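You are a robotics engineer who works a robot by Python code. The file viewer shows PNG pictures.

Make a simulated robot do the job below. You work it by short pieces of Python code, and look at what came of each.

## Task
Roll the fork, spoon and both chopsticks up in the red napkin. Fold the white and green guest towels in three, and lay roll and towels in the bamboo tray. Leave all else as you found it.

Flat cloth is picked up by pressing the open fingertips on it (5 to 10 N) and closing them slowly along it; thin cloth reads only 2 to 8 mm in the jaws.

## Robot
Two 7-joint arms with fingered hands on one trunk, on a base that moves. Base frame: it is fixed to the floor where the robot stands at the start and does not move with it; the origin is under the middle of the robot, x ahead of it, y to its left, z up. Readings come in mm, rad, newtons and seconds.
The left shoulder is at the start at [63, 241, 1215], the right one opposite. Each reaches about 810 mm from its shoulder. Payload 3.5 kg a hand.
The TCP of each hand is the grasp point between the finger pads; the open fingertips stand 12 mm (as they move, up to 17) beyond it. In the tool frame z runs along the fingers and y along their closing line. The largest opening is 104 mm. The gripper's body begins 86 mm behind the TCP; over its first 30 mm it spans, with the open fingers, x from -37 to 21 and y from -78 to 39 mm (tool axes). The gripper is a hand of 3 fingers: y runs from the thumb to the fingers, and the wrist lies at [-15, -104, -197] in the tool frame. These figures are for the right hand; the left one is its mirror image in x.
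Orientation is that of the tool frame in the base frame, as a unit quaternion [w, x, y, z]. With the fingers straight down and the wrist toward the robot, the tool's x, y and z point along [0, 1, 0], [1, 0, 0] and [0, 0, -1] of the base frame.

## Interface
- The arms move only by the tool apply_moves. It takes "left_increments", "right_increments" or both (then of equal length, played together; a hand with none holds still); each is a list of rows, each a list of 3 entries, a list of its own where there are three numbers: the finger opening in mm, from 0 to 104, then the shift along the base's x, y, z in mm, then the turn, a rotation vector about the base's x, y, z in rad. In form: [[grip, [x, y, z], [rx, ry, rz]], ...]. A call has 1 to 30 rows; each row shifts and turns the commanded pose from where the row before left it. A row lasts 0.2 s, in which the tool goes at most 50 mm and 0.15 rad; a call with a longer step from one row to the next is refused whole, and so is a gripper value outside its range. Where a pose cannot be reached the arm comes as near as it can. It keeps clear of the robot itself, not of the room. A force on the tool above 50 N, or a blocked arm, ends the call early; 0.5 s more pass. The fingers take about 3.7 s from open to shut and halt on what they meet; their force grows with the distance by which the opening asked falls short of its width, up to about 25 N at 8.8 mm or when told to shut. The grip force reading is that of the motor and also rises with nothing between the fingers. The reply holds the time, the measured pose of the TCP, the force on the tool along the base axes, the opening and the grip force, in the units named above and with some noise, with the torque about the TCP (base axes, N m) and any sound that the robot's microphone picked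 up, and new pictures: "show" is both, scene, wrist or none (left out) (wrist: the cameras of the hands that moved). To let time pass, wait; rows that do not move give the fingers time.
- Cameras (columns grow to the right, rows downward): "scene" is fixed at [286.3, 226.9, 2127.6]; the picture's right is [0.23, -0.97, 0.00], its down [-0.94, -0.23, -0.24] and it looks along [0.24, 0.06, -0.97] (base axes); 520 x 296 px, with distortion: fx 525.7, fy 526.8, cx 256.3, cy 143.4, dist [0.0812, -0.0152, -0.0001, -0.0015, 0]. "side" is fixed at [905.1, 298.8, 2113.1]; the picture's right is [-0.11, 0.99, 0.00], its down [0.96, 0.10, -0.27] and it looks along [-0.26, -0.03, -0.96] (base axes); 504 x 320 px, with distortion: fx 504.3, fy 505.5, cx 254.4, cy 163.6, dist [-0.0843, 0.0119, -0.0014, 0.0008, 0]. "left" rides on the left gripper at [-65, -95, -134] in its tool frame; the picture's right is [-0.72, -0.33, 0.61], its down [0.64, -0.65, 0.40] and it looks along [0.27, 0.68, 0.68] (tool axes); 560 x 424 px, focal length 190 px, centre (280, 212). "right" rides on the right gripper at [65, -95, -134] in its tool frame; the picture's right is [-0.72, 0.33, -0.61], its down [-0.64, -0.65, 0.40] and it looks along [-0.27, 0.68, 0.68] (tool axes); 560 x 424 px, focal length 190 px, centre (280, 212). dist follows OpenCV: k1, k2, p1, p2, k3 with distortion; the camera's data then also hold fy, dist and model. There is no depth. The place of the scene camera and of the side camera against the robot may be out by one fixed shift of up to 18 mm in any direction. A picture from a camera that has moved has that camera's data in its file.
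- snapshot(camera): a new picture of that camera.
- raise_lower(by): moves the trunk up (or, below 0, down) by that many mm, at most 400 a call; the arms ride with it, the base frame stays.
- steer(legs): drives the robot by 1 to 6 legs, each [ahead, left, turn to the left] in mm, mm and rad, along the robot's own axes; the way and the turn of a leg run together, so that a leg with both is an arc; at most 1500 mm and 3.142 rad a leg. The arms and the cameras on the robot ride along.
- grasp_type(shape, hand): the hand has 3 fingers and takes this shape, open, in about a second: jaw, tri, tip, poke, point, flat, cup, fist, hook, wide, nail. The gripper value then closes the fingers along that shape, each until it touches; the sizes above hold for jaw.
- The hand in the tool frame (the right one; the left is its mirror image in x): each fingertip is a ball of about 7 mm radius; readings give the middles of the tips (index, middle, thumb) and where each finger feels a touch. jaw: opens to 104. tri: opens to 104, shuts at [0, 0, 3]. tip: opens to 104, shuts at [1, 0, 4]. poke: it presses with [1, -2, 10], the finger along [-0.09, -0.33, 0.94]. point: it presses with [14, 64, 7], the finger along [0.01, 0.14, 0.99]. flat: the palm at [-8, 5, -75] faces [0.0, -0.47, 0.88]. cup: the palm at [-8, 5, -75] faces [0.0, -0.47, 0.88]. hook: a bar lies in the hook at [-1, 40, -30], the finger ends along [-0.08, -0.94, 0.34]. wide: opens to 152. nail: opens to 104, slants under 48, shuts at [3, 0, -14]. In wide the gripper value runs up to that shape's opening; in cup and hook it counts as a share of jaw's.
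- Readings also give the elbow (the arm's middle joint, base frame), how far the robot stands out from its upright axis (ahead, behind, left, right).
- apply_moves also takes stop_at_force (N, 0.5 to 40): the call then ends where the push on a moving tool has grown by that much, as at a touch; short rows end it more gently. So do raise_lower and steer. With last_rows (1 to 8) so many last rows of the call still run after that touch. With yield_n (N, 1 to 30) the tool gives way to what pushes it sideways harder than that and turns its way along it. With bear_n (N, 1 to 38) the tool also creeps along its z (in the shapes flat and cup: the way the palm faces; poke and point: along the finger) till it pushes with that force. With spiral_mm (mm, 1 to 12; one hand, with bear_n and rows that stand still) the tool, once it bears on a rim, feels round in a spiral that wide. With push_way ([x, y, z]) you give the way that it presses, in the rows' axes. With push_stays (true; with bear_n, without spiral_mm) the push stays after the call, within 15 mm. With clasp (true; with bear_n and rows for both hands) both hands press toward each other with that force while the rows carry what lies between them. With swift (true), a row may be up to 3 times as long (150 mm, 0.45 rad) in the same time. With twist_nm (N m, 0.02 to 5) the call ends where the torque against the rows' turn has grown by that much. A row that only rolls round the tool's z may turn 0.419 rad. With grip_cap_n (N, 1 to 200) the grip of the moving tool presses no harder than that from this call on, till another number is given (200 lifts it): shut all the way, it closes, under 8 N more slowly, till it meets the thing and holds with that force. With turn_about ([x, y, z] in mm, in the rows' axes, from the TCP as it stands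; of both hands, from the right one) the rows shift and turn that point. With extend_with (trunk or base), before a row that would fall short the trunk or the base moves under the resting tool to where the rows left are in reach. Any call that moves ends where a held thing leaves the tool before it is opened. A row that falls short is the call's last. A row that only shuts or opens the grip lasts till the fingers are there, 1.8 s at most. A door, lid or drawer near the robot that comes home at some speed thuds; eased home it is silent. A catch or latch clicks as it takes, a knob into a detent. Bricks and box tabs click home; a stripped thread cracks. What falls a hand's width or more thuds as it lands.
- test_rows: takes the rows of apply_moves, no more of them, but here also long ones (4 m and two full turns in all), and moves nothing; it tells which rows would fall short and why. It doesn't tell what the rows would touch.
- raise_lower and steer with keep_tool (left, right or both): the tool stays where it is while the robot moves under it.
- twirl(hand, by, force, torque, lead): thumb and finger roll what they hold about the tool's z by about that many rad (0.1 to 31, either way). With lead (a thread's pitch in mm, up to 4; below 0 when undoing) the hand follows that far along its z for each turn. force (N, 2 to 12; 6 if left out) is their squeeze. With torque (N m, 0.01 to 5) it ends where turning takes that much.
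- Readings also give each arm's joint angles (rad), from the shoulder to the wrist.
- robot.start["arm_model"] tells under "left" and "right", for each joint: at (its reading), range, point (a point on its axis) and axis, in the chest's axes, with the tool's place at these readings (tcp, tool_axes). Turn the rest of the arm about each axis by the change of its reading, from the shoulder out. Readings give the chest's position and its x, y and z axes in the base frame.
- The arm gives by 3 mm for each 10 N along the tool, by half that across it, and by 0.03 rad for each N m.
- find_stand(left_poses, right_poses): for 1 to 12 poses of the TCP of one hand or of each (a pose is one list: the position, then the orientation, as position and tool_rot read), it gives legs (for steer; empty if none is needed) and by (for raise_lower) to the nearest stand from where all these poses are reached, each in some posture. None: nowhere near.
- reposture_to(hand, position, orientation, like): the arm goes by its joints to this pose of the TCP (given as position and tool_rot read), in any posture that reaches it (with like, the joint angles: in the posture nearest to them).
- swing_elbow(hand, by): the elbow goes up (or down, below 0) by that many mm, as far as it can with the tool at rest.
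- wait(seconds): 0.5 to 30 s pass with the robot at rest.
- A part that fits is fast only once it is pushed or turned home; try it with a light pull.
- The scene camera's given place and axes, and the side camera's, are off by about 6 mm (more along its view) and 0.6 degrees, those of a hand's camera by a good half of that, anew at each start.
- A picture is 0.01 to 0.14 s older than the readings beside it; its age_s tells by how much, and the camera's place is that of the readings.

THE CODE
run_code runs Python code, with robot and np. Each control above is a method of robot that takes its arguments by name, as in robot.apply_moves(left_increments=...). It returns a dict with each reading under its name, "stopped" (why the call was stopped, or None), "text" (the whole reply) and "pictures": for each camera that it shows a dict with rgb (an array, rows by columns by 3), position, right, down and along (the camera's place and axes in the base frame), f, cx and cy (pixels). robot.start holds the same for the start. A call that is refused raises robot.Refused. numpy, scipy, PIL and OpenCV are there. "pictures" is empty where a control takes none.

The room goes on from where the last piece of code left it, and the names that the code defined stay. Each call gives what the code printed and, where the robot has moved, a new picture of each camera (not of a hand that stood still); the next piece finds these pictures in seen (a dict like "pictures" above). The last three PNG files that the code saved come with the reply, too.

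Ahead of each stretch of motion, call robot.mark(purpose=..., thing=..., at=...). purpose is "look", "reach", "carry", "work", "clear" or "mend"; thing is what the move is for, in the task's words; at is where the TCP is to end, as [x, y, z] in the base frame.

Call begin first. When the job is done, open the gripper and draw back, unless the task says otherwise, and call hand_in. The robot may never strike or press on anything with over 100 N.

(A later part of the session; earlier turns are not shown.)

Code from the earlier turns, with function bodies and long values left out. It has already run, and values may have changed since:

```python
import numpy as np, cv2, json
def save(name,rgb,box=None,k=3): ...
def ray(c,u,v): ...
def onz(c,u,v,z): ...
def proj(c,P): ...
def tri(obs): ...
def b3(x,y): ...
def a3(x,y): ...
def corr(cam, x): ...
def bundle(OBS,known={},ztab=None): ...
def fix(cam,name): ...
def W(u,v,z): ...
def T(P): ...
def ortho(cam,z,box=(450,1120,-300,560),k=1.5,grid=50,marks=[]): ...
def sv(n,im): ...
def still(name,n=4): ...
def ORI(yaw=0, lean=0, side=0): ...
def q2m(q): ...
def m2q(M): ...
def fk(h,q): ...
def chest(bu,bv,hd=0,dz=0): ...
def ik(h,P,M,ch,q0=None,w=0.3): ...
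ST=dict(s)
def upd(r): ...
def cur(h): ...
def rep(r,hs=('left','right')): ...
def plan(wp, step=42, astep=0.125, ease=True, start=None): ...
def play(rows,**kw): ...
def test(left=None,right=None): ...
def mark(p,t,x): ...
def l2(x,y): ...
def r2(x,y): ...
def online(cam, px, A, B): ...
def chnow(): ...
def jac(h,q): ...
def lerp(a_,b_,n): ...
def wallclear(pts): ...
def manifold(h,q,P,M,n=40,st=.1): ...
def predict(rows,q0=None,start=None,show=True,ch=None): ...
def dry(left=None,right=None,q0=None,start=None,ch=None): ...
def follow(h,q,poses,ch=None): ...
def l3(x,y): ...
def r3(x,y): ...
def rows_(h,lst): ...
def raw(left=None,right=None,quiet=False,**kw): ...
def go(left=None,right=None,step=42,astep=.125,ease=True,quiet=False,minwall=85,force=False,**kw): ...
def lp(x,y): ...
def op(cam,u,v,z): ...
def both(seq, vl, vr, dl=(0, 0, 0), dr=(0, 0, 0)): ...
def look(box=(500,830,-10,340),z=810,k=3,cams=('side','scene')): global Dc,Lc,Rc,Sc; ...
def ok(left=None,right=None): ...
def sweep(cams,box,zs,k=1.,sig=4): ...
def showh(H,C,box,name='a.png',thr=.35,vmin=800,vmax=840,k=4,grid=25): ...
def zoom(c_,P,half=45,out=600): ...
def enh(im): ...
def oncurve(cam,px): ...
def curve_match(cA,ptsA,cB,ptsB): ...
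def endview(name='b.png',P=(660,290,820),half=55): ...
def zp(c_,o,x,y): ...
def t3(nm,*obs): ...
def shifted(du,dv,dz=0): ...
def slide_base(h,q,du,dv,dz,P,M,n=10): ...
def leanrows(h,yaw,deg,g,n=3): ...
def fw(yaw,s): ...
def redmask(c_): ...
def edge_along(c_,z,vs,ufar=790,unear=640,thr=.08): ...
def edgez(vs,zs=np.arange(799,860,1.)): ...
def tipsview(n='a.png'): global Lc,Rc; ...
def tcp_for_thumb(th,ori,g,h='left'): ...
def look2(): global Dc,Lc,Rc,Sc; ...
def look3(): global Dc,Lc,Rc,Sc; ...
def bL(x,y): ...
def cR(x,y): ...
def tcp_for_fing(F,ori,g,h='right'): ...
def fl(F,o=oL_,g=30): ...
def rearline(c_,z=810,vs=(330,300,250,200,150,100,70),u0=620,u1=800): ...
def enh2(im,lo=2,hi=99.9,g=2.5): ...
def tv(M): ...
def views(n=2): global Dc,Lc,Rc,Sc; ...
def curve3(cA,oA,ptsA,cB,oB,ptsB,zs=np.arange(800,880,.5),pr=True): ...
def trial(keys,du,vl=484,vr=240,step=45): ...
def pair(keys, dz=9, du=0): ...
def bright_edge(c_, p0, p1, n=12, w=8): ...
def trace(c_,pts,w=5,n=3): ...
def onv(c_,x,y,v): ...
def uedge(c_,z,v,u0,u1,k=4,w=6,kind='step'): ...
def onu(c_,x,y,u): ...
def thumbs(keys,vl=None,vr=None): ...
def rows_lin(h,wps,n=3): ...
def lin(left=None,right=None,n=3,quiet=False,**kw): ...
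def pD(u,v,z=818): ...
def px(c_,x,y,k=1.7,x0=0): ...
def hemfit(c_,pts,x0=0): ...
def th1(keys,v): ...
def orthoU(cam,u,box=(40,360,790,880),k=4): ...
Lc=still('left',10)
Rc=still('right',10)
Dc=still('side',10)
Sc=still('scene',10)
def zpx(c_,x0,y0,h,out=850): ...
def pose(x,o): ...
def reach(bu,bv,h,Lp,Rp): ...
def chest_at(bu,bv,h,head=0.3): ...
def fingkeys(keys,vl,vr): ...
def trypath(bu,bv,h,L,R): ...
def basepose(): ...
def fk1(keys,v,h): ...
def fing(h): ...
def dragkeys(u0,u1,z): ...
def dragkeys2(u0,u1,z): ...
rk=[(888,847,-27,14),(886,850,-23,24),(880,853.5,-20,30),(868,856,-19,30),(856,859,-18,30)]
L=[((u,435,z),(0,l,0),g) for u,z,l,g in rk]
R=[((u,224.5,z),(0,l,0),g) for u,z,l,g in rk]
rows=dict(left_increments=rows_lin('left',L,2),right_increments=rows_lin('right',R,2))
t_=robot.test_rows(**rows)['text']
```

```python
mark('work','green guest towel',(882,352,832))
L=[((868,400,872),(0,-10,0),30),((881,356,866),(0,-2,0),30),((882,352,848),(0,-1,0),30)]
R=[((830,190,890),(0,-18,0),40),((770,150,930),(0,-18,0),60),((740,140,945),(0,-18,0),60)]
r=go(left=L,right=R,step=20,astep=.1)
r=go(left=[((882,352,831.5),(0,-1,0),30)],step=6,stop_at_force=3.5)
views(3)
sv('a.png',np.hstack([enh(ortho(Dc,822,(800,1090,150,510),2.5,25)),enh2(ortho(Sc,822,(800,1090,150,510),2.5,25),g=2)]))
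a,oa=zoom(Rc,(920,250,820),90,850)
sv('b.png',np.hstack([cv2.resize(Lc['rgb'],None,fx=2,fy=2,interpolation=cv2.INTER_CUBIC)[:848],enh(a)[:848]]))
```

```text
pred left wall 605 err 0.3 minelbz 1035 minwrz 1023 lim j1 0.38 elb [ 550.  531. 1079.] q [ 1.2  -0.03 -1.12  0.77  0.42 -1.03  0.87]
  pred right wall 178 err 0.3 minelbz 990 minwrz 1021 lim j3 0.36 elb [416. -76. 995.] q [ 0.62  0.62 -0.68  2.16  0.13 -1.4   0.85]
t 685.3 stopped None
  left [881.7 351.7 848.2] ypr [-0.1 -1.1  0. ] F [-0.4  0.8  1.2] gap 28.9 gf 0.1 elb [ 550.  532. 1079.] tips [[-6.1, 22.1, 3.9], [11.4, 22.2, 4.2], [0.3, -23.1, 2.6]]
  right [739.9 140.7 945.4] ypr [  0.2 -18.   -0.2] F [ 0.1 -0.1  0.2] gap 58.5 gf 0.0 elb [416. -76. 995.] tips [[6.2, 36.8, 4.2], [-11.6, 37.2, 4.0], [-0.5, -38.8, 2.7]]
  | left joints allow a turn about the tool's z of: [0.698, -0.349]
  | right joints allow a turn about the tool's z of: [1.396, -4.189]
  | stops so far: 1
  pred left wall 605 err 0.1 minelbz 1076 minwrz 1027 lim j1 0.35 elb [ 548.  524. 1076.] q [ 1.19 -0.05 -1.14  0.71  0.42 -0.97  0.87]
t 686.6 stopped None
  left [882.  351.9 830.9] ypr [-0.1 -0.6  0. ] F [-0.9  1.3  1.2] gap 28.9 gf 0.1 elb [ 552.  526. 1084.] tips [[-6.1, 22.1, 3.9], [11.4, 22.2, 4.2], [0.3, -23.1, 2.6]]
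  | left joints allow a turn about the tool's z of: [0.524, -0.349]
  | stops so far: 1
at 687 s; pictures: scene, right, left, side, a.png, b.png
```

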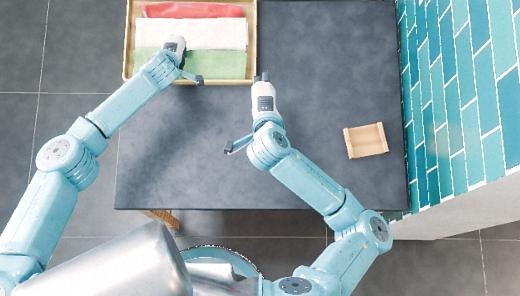

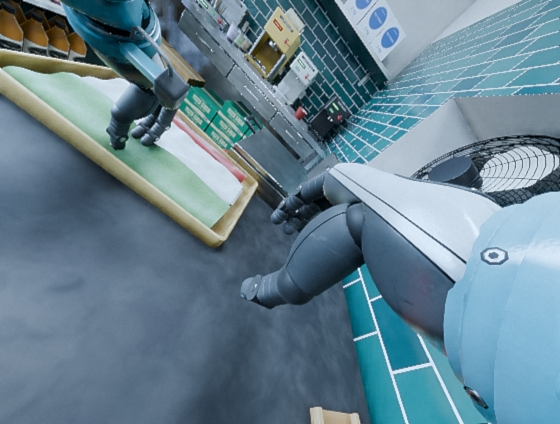

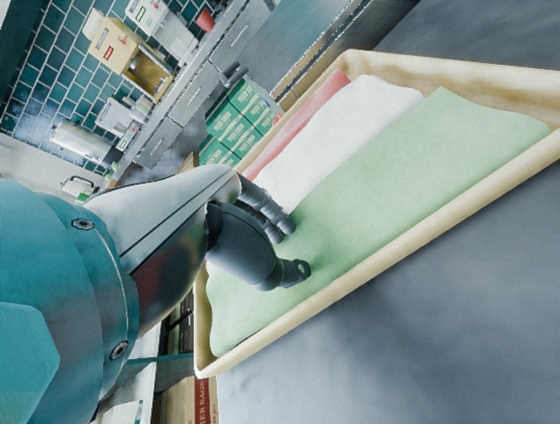

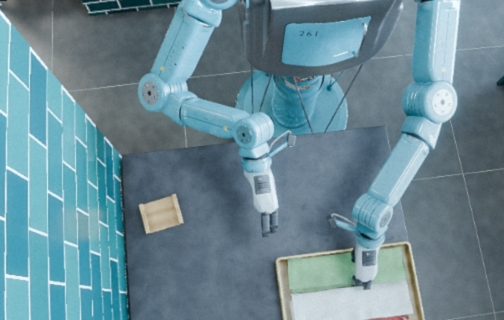

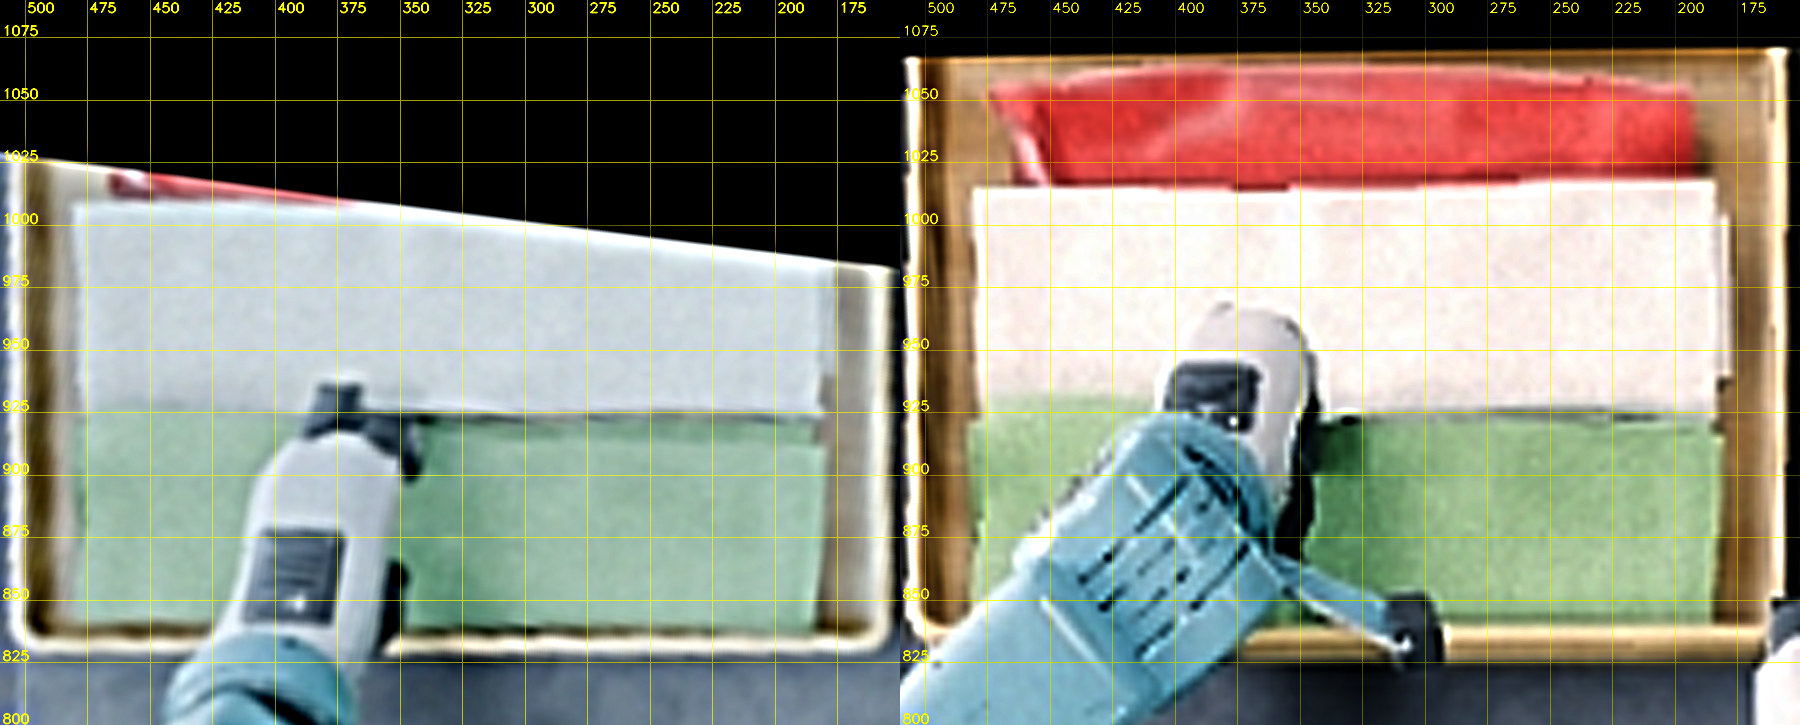

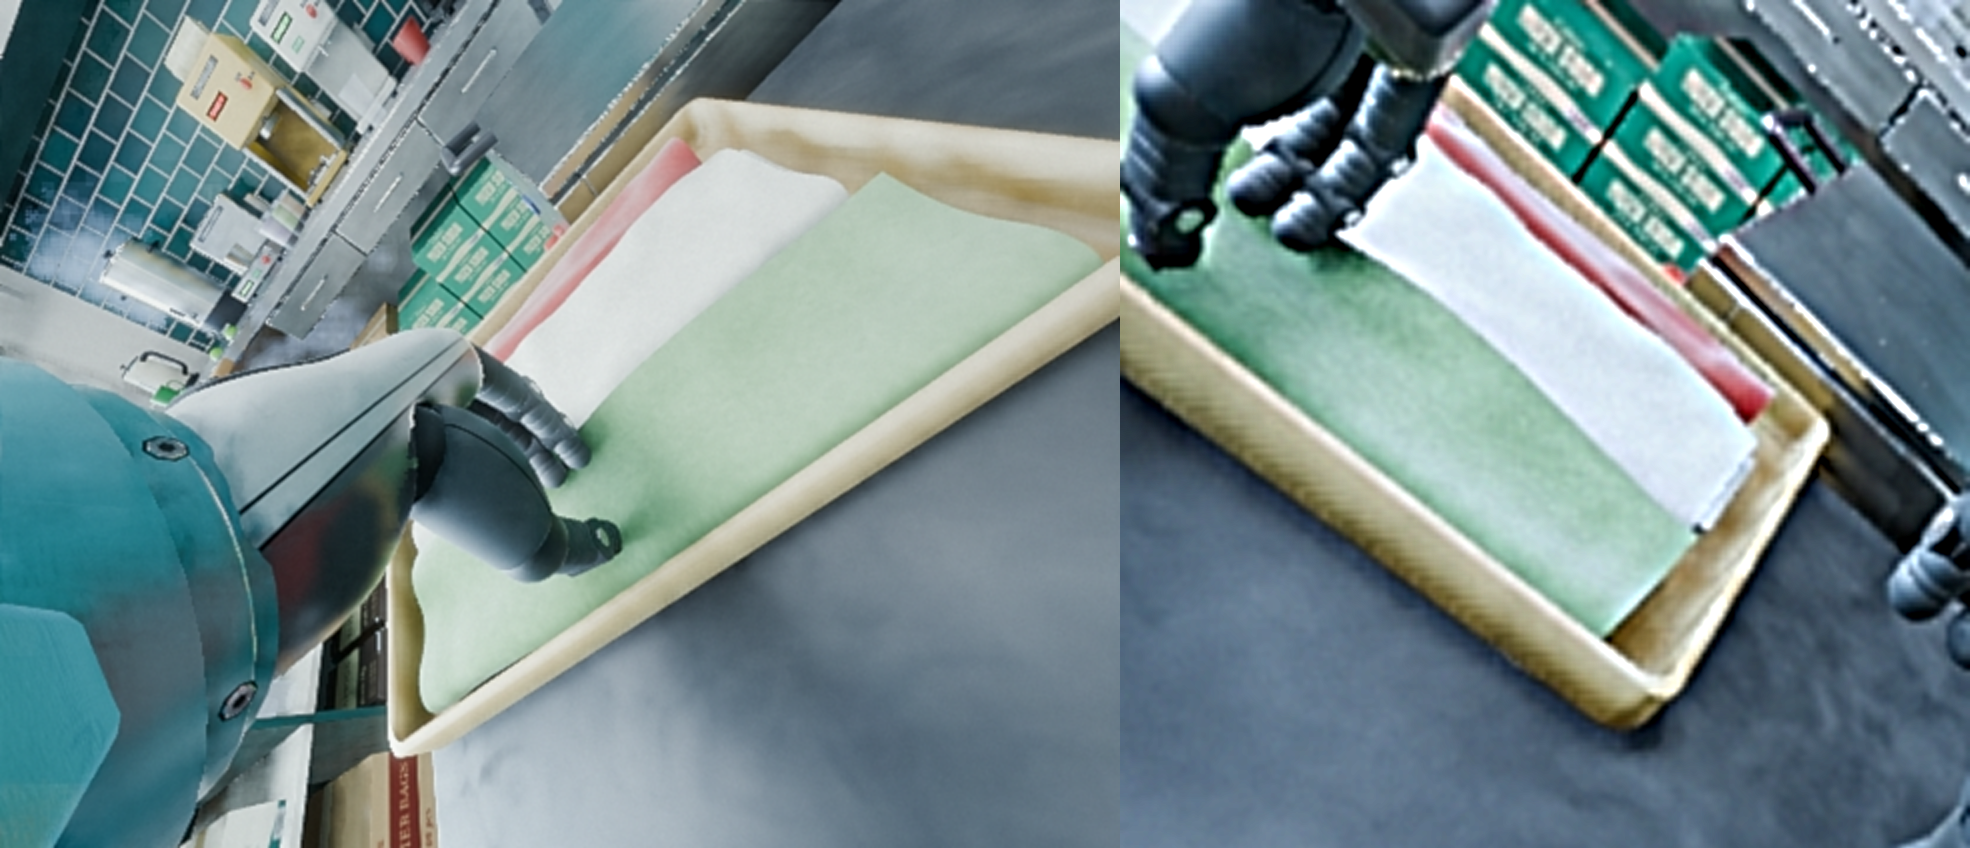

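```python
mark('clear','green guest towel',(740,440,945))
r=go(left=[((881,352,862),(0,-2,0),30),((840,385,915),(0,-10,0),60),((740,440,945),(0,-18,0),60)],step=22,astep=.1)
r=upd(robot.wait(seconds=1.5))
views(6)
sv('a.png',np.hstack([enh(ortho(Dc,822,(800,1090,150,510),2.5,25)),enh2(ortho(Sc,822,(800,1090,150,510),2.5,25),g=2)]))
a,oa=zoom(Rc,(940,280,820),85,900);b,ob=zoom(Lc,(940,340,820),115,900)
sv('b.png',np.hstack([enh(b),enh(a)]))
S0=fix(dict(robot.start['pictures']['scene']),'scene')
sv('c.png',np.hstack([cv2.resize(S0['rgb'],None,fx=1.8,fy=1.8,interpolation=cv2.INTER_CUBIC),cv2.resize(Sc['rgb'],None,fx=1.8,fy=1.8,interpolation=cv2.INTER_CUBIC)]))
```

```text
pred left wall 605 err 0.1 minelbz 1070 minwrz 1039 lim j1 0.39 elb [ 499.  722. 1070.] q [ 1.1   0.63 -1.29  2.1   0.18 -1.5   1.33]
t 689.8 stopped None
  left [740.  440.2 945.2] ypr [ -0.1 -18.   -0.1] F [ 0.5 -0.5  0.9] gap 58.3 gf 0.1 elb [ 498.  722. 1069.] tips [[-6.3, 36.8, 3.0], [11.1, 35.4, 3.6], [-0.6, -38.0, 3.1]]
  | left joints allow a turn about the tool's z of: [4.189, -0.698]
  | stops so far: 1
at 691 s; pictures: scene, left, side, a.png, b.png, c.png
```

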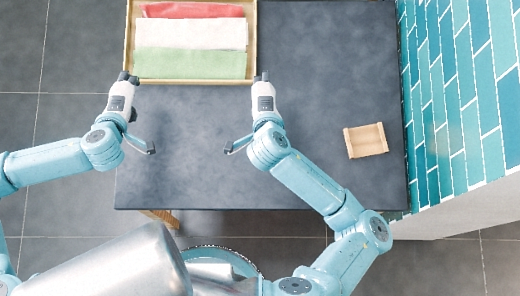

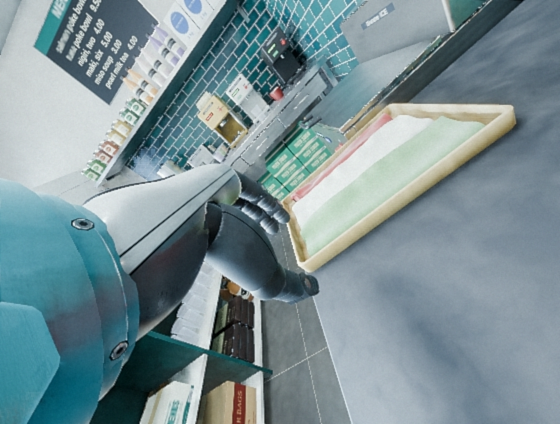

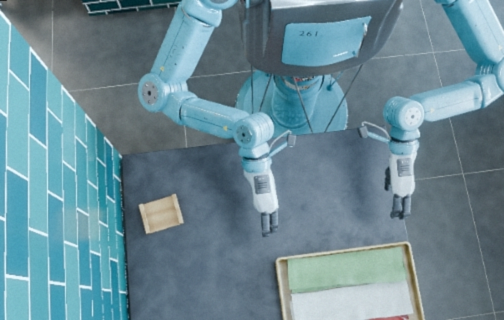

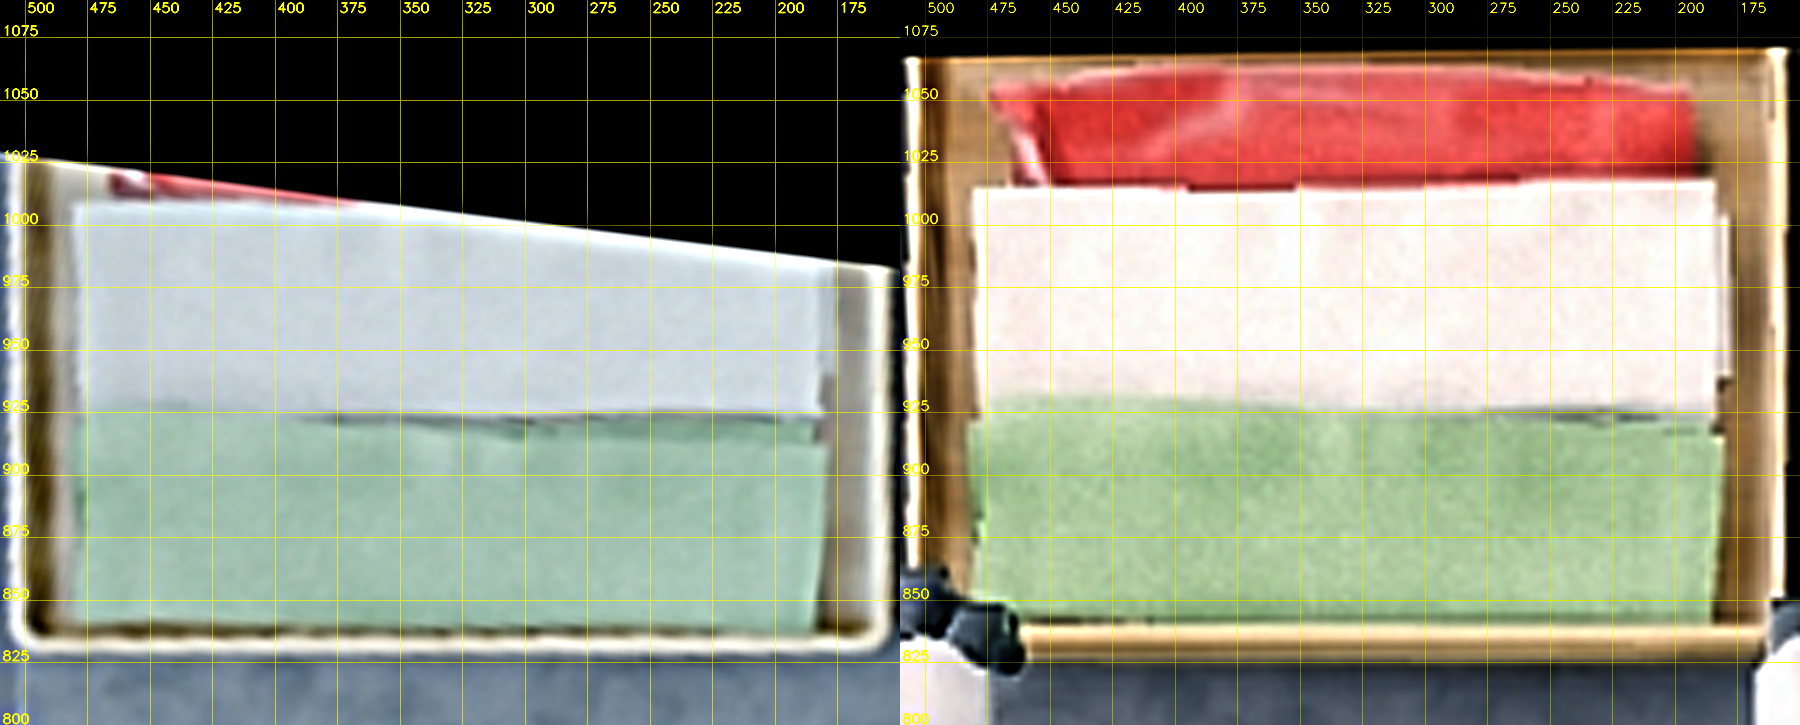

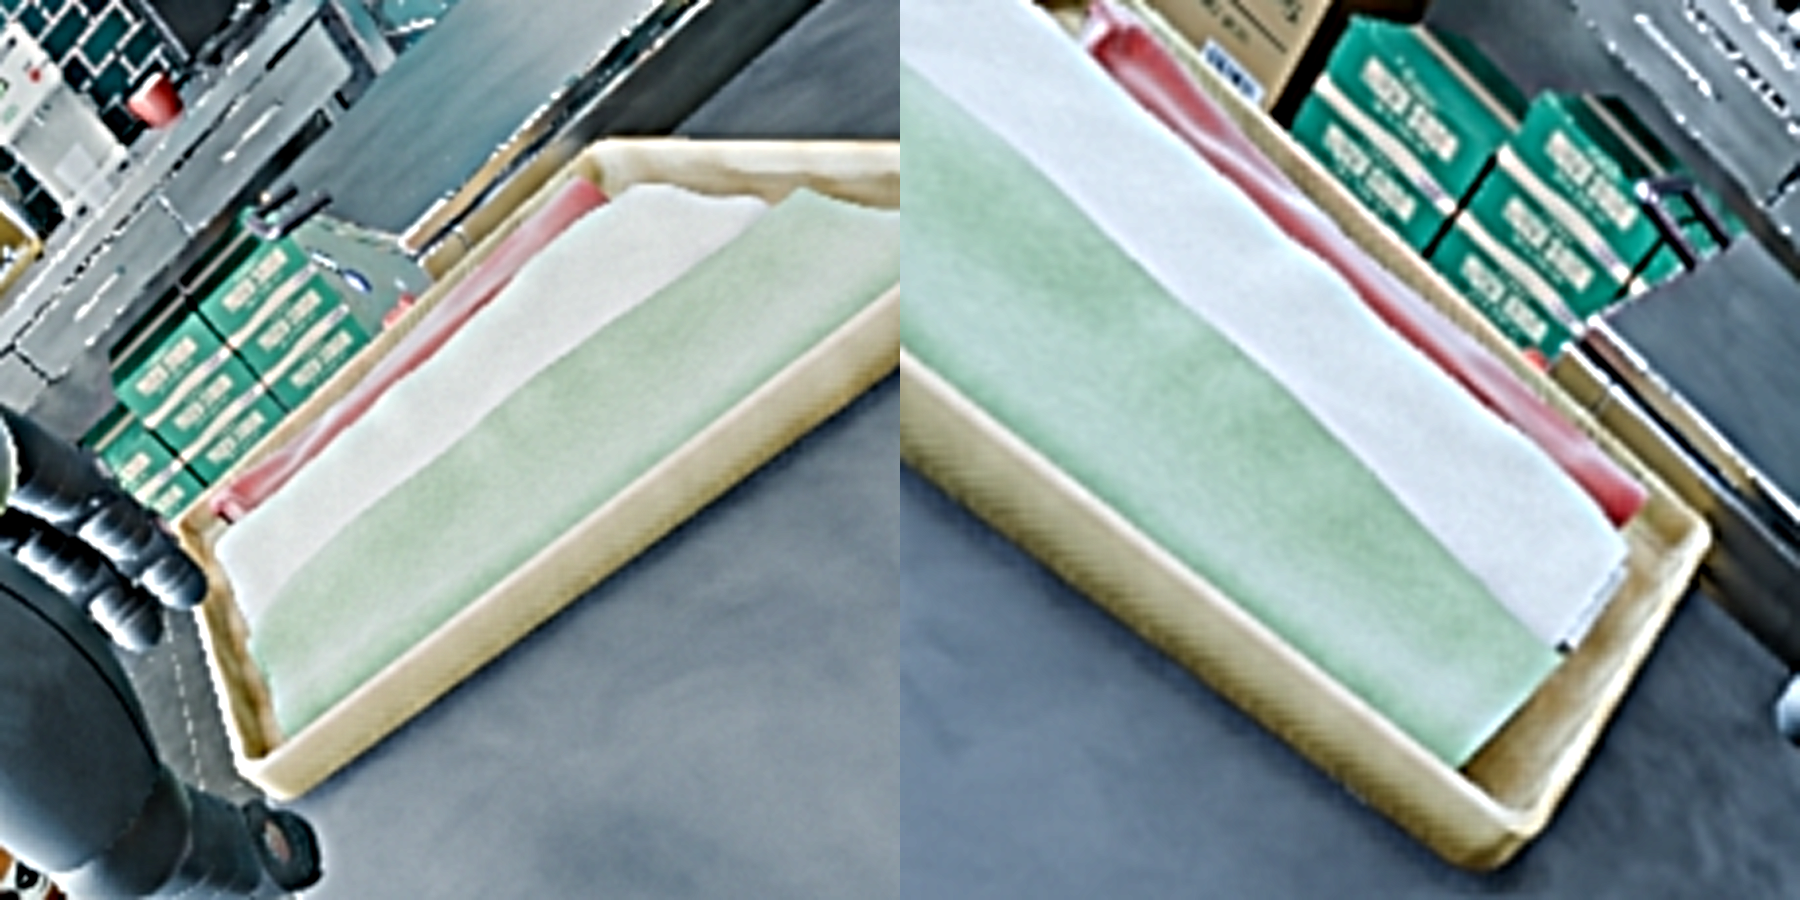

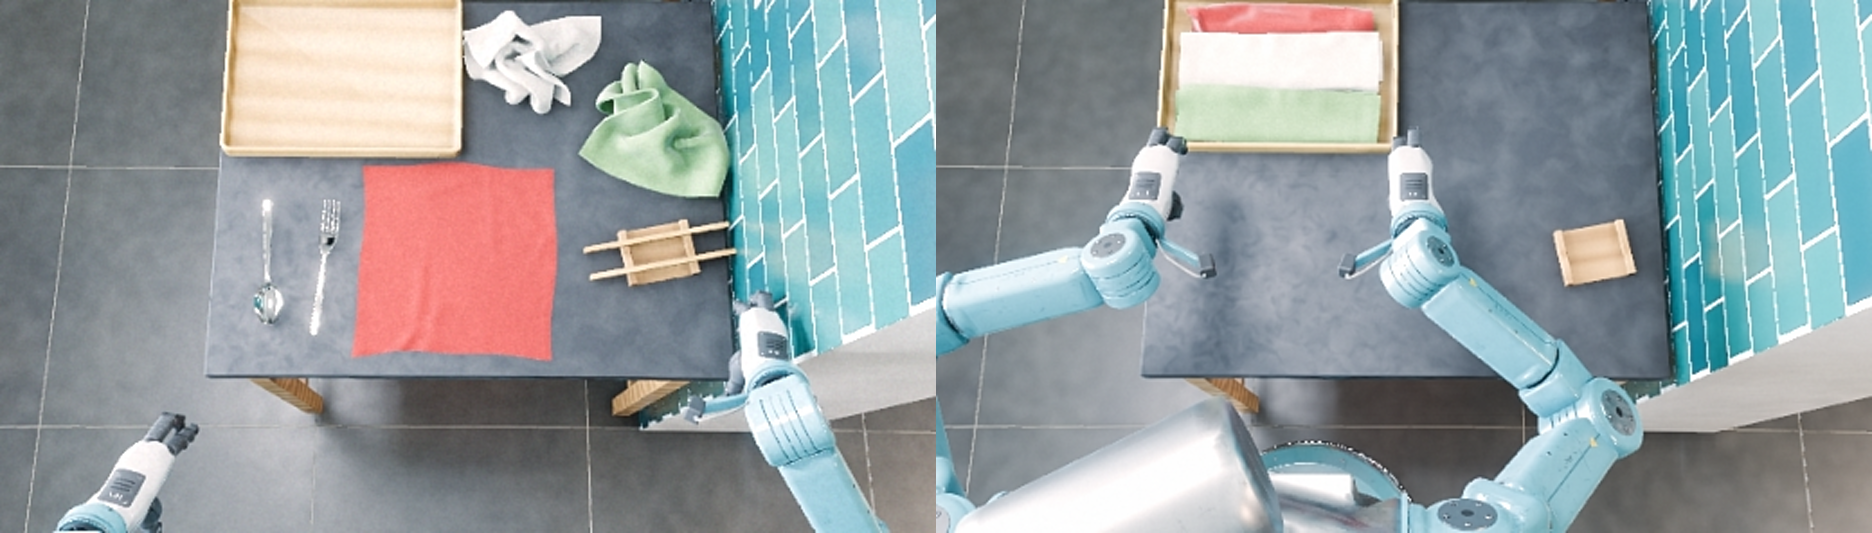

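```python
D0=fix(dict(robot.start['pictures']['side']),'side')
for nm,a_,b_ in(('scene',S0,Sc),('side',D0,Dc)):
    print(nm,'tray near edge',[(uedge(a_,829,v,805,835),uedge(b_,829,v,805,835)) for v in(220,330,420)])
sv('a.png',np.vstack([np.hstack([ortho(c_,815,(780,900,130,530),2.4,25),cv2.resize(ortho(c_,812,(610,750,-210,-50),2.4,25),(384,288))]) for c_ in(D0,Dc)]))
print(ST['left_finger_gap'], ST['right_finger_gap'])
```

```text
scene tray near edge [(np.float64(815.4), np.float64(823.4)), (np.float64(815.6), np.float64(830.9)), (np.float64(815.6), np.float64(830.6))]
side tray near edge [(np.float64(823.1), np.float64(829.6)), (np.float64(822.9), np.float64(829.9)), (np.float64(822.9), np.float64(834.1))]
58.3 58.5
at 691 s; pictures: a.png
```

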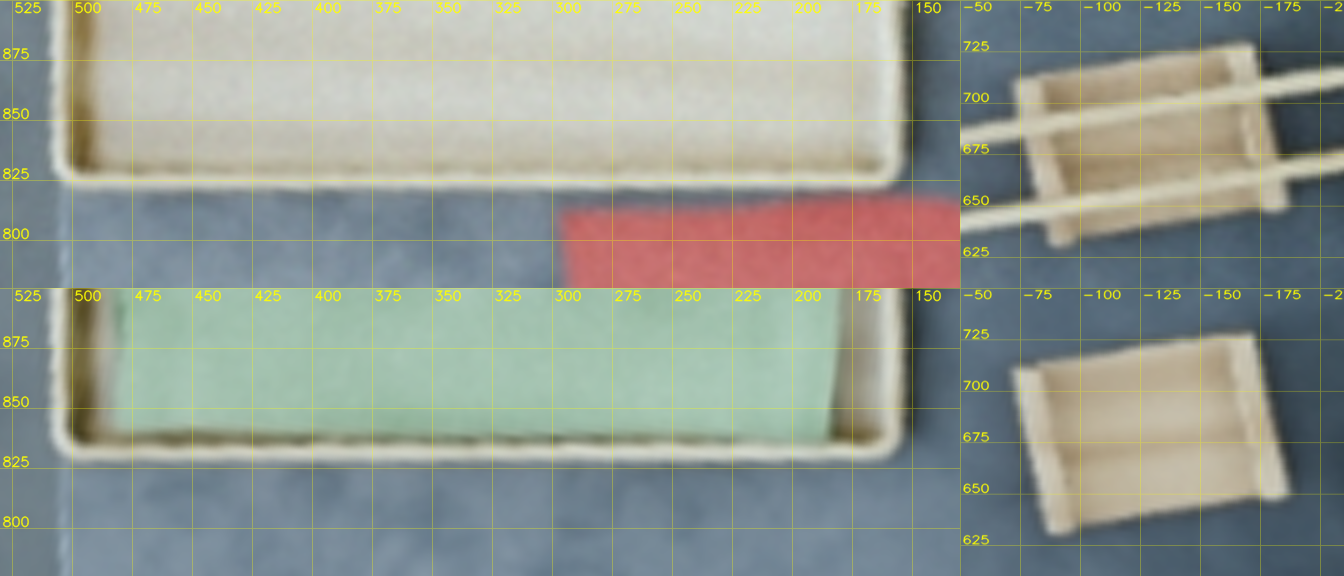

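Request:
hand_in()

```text
Handed in.
```

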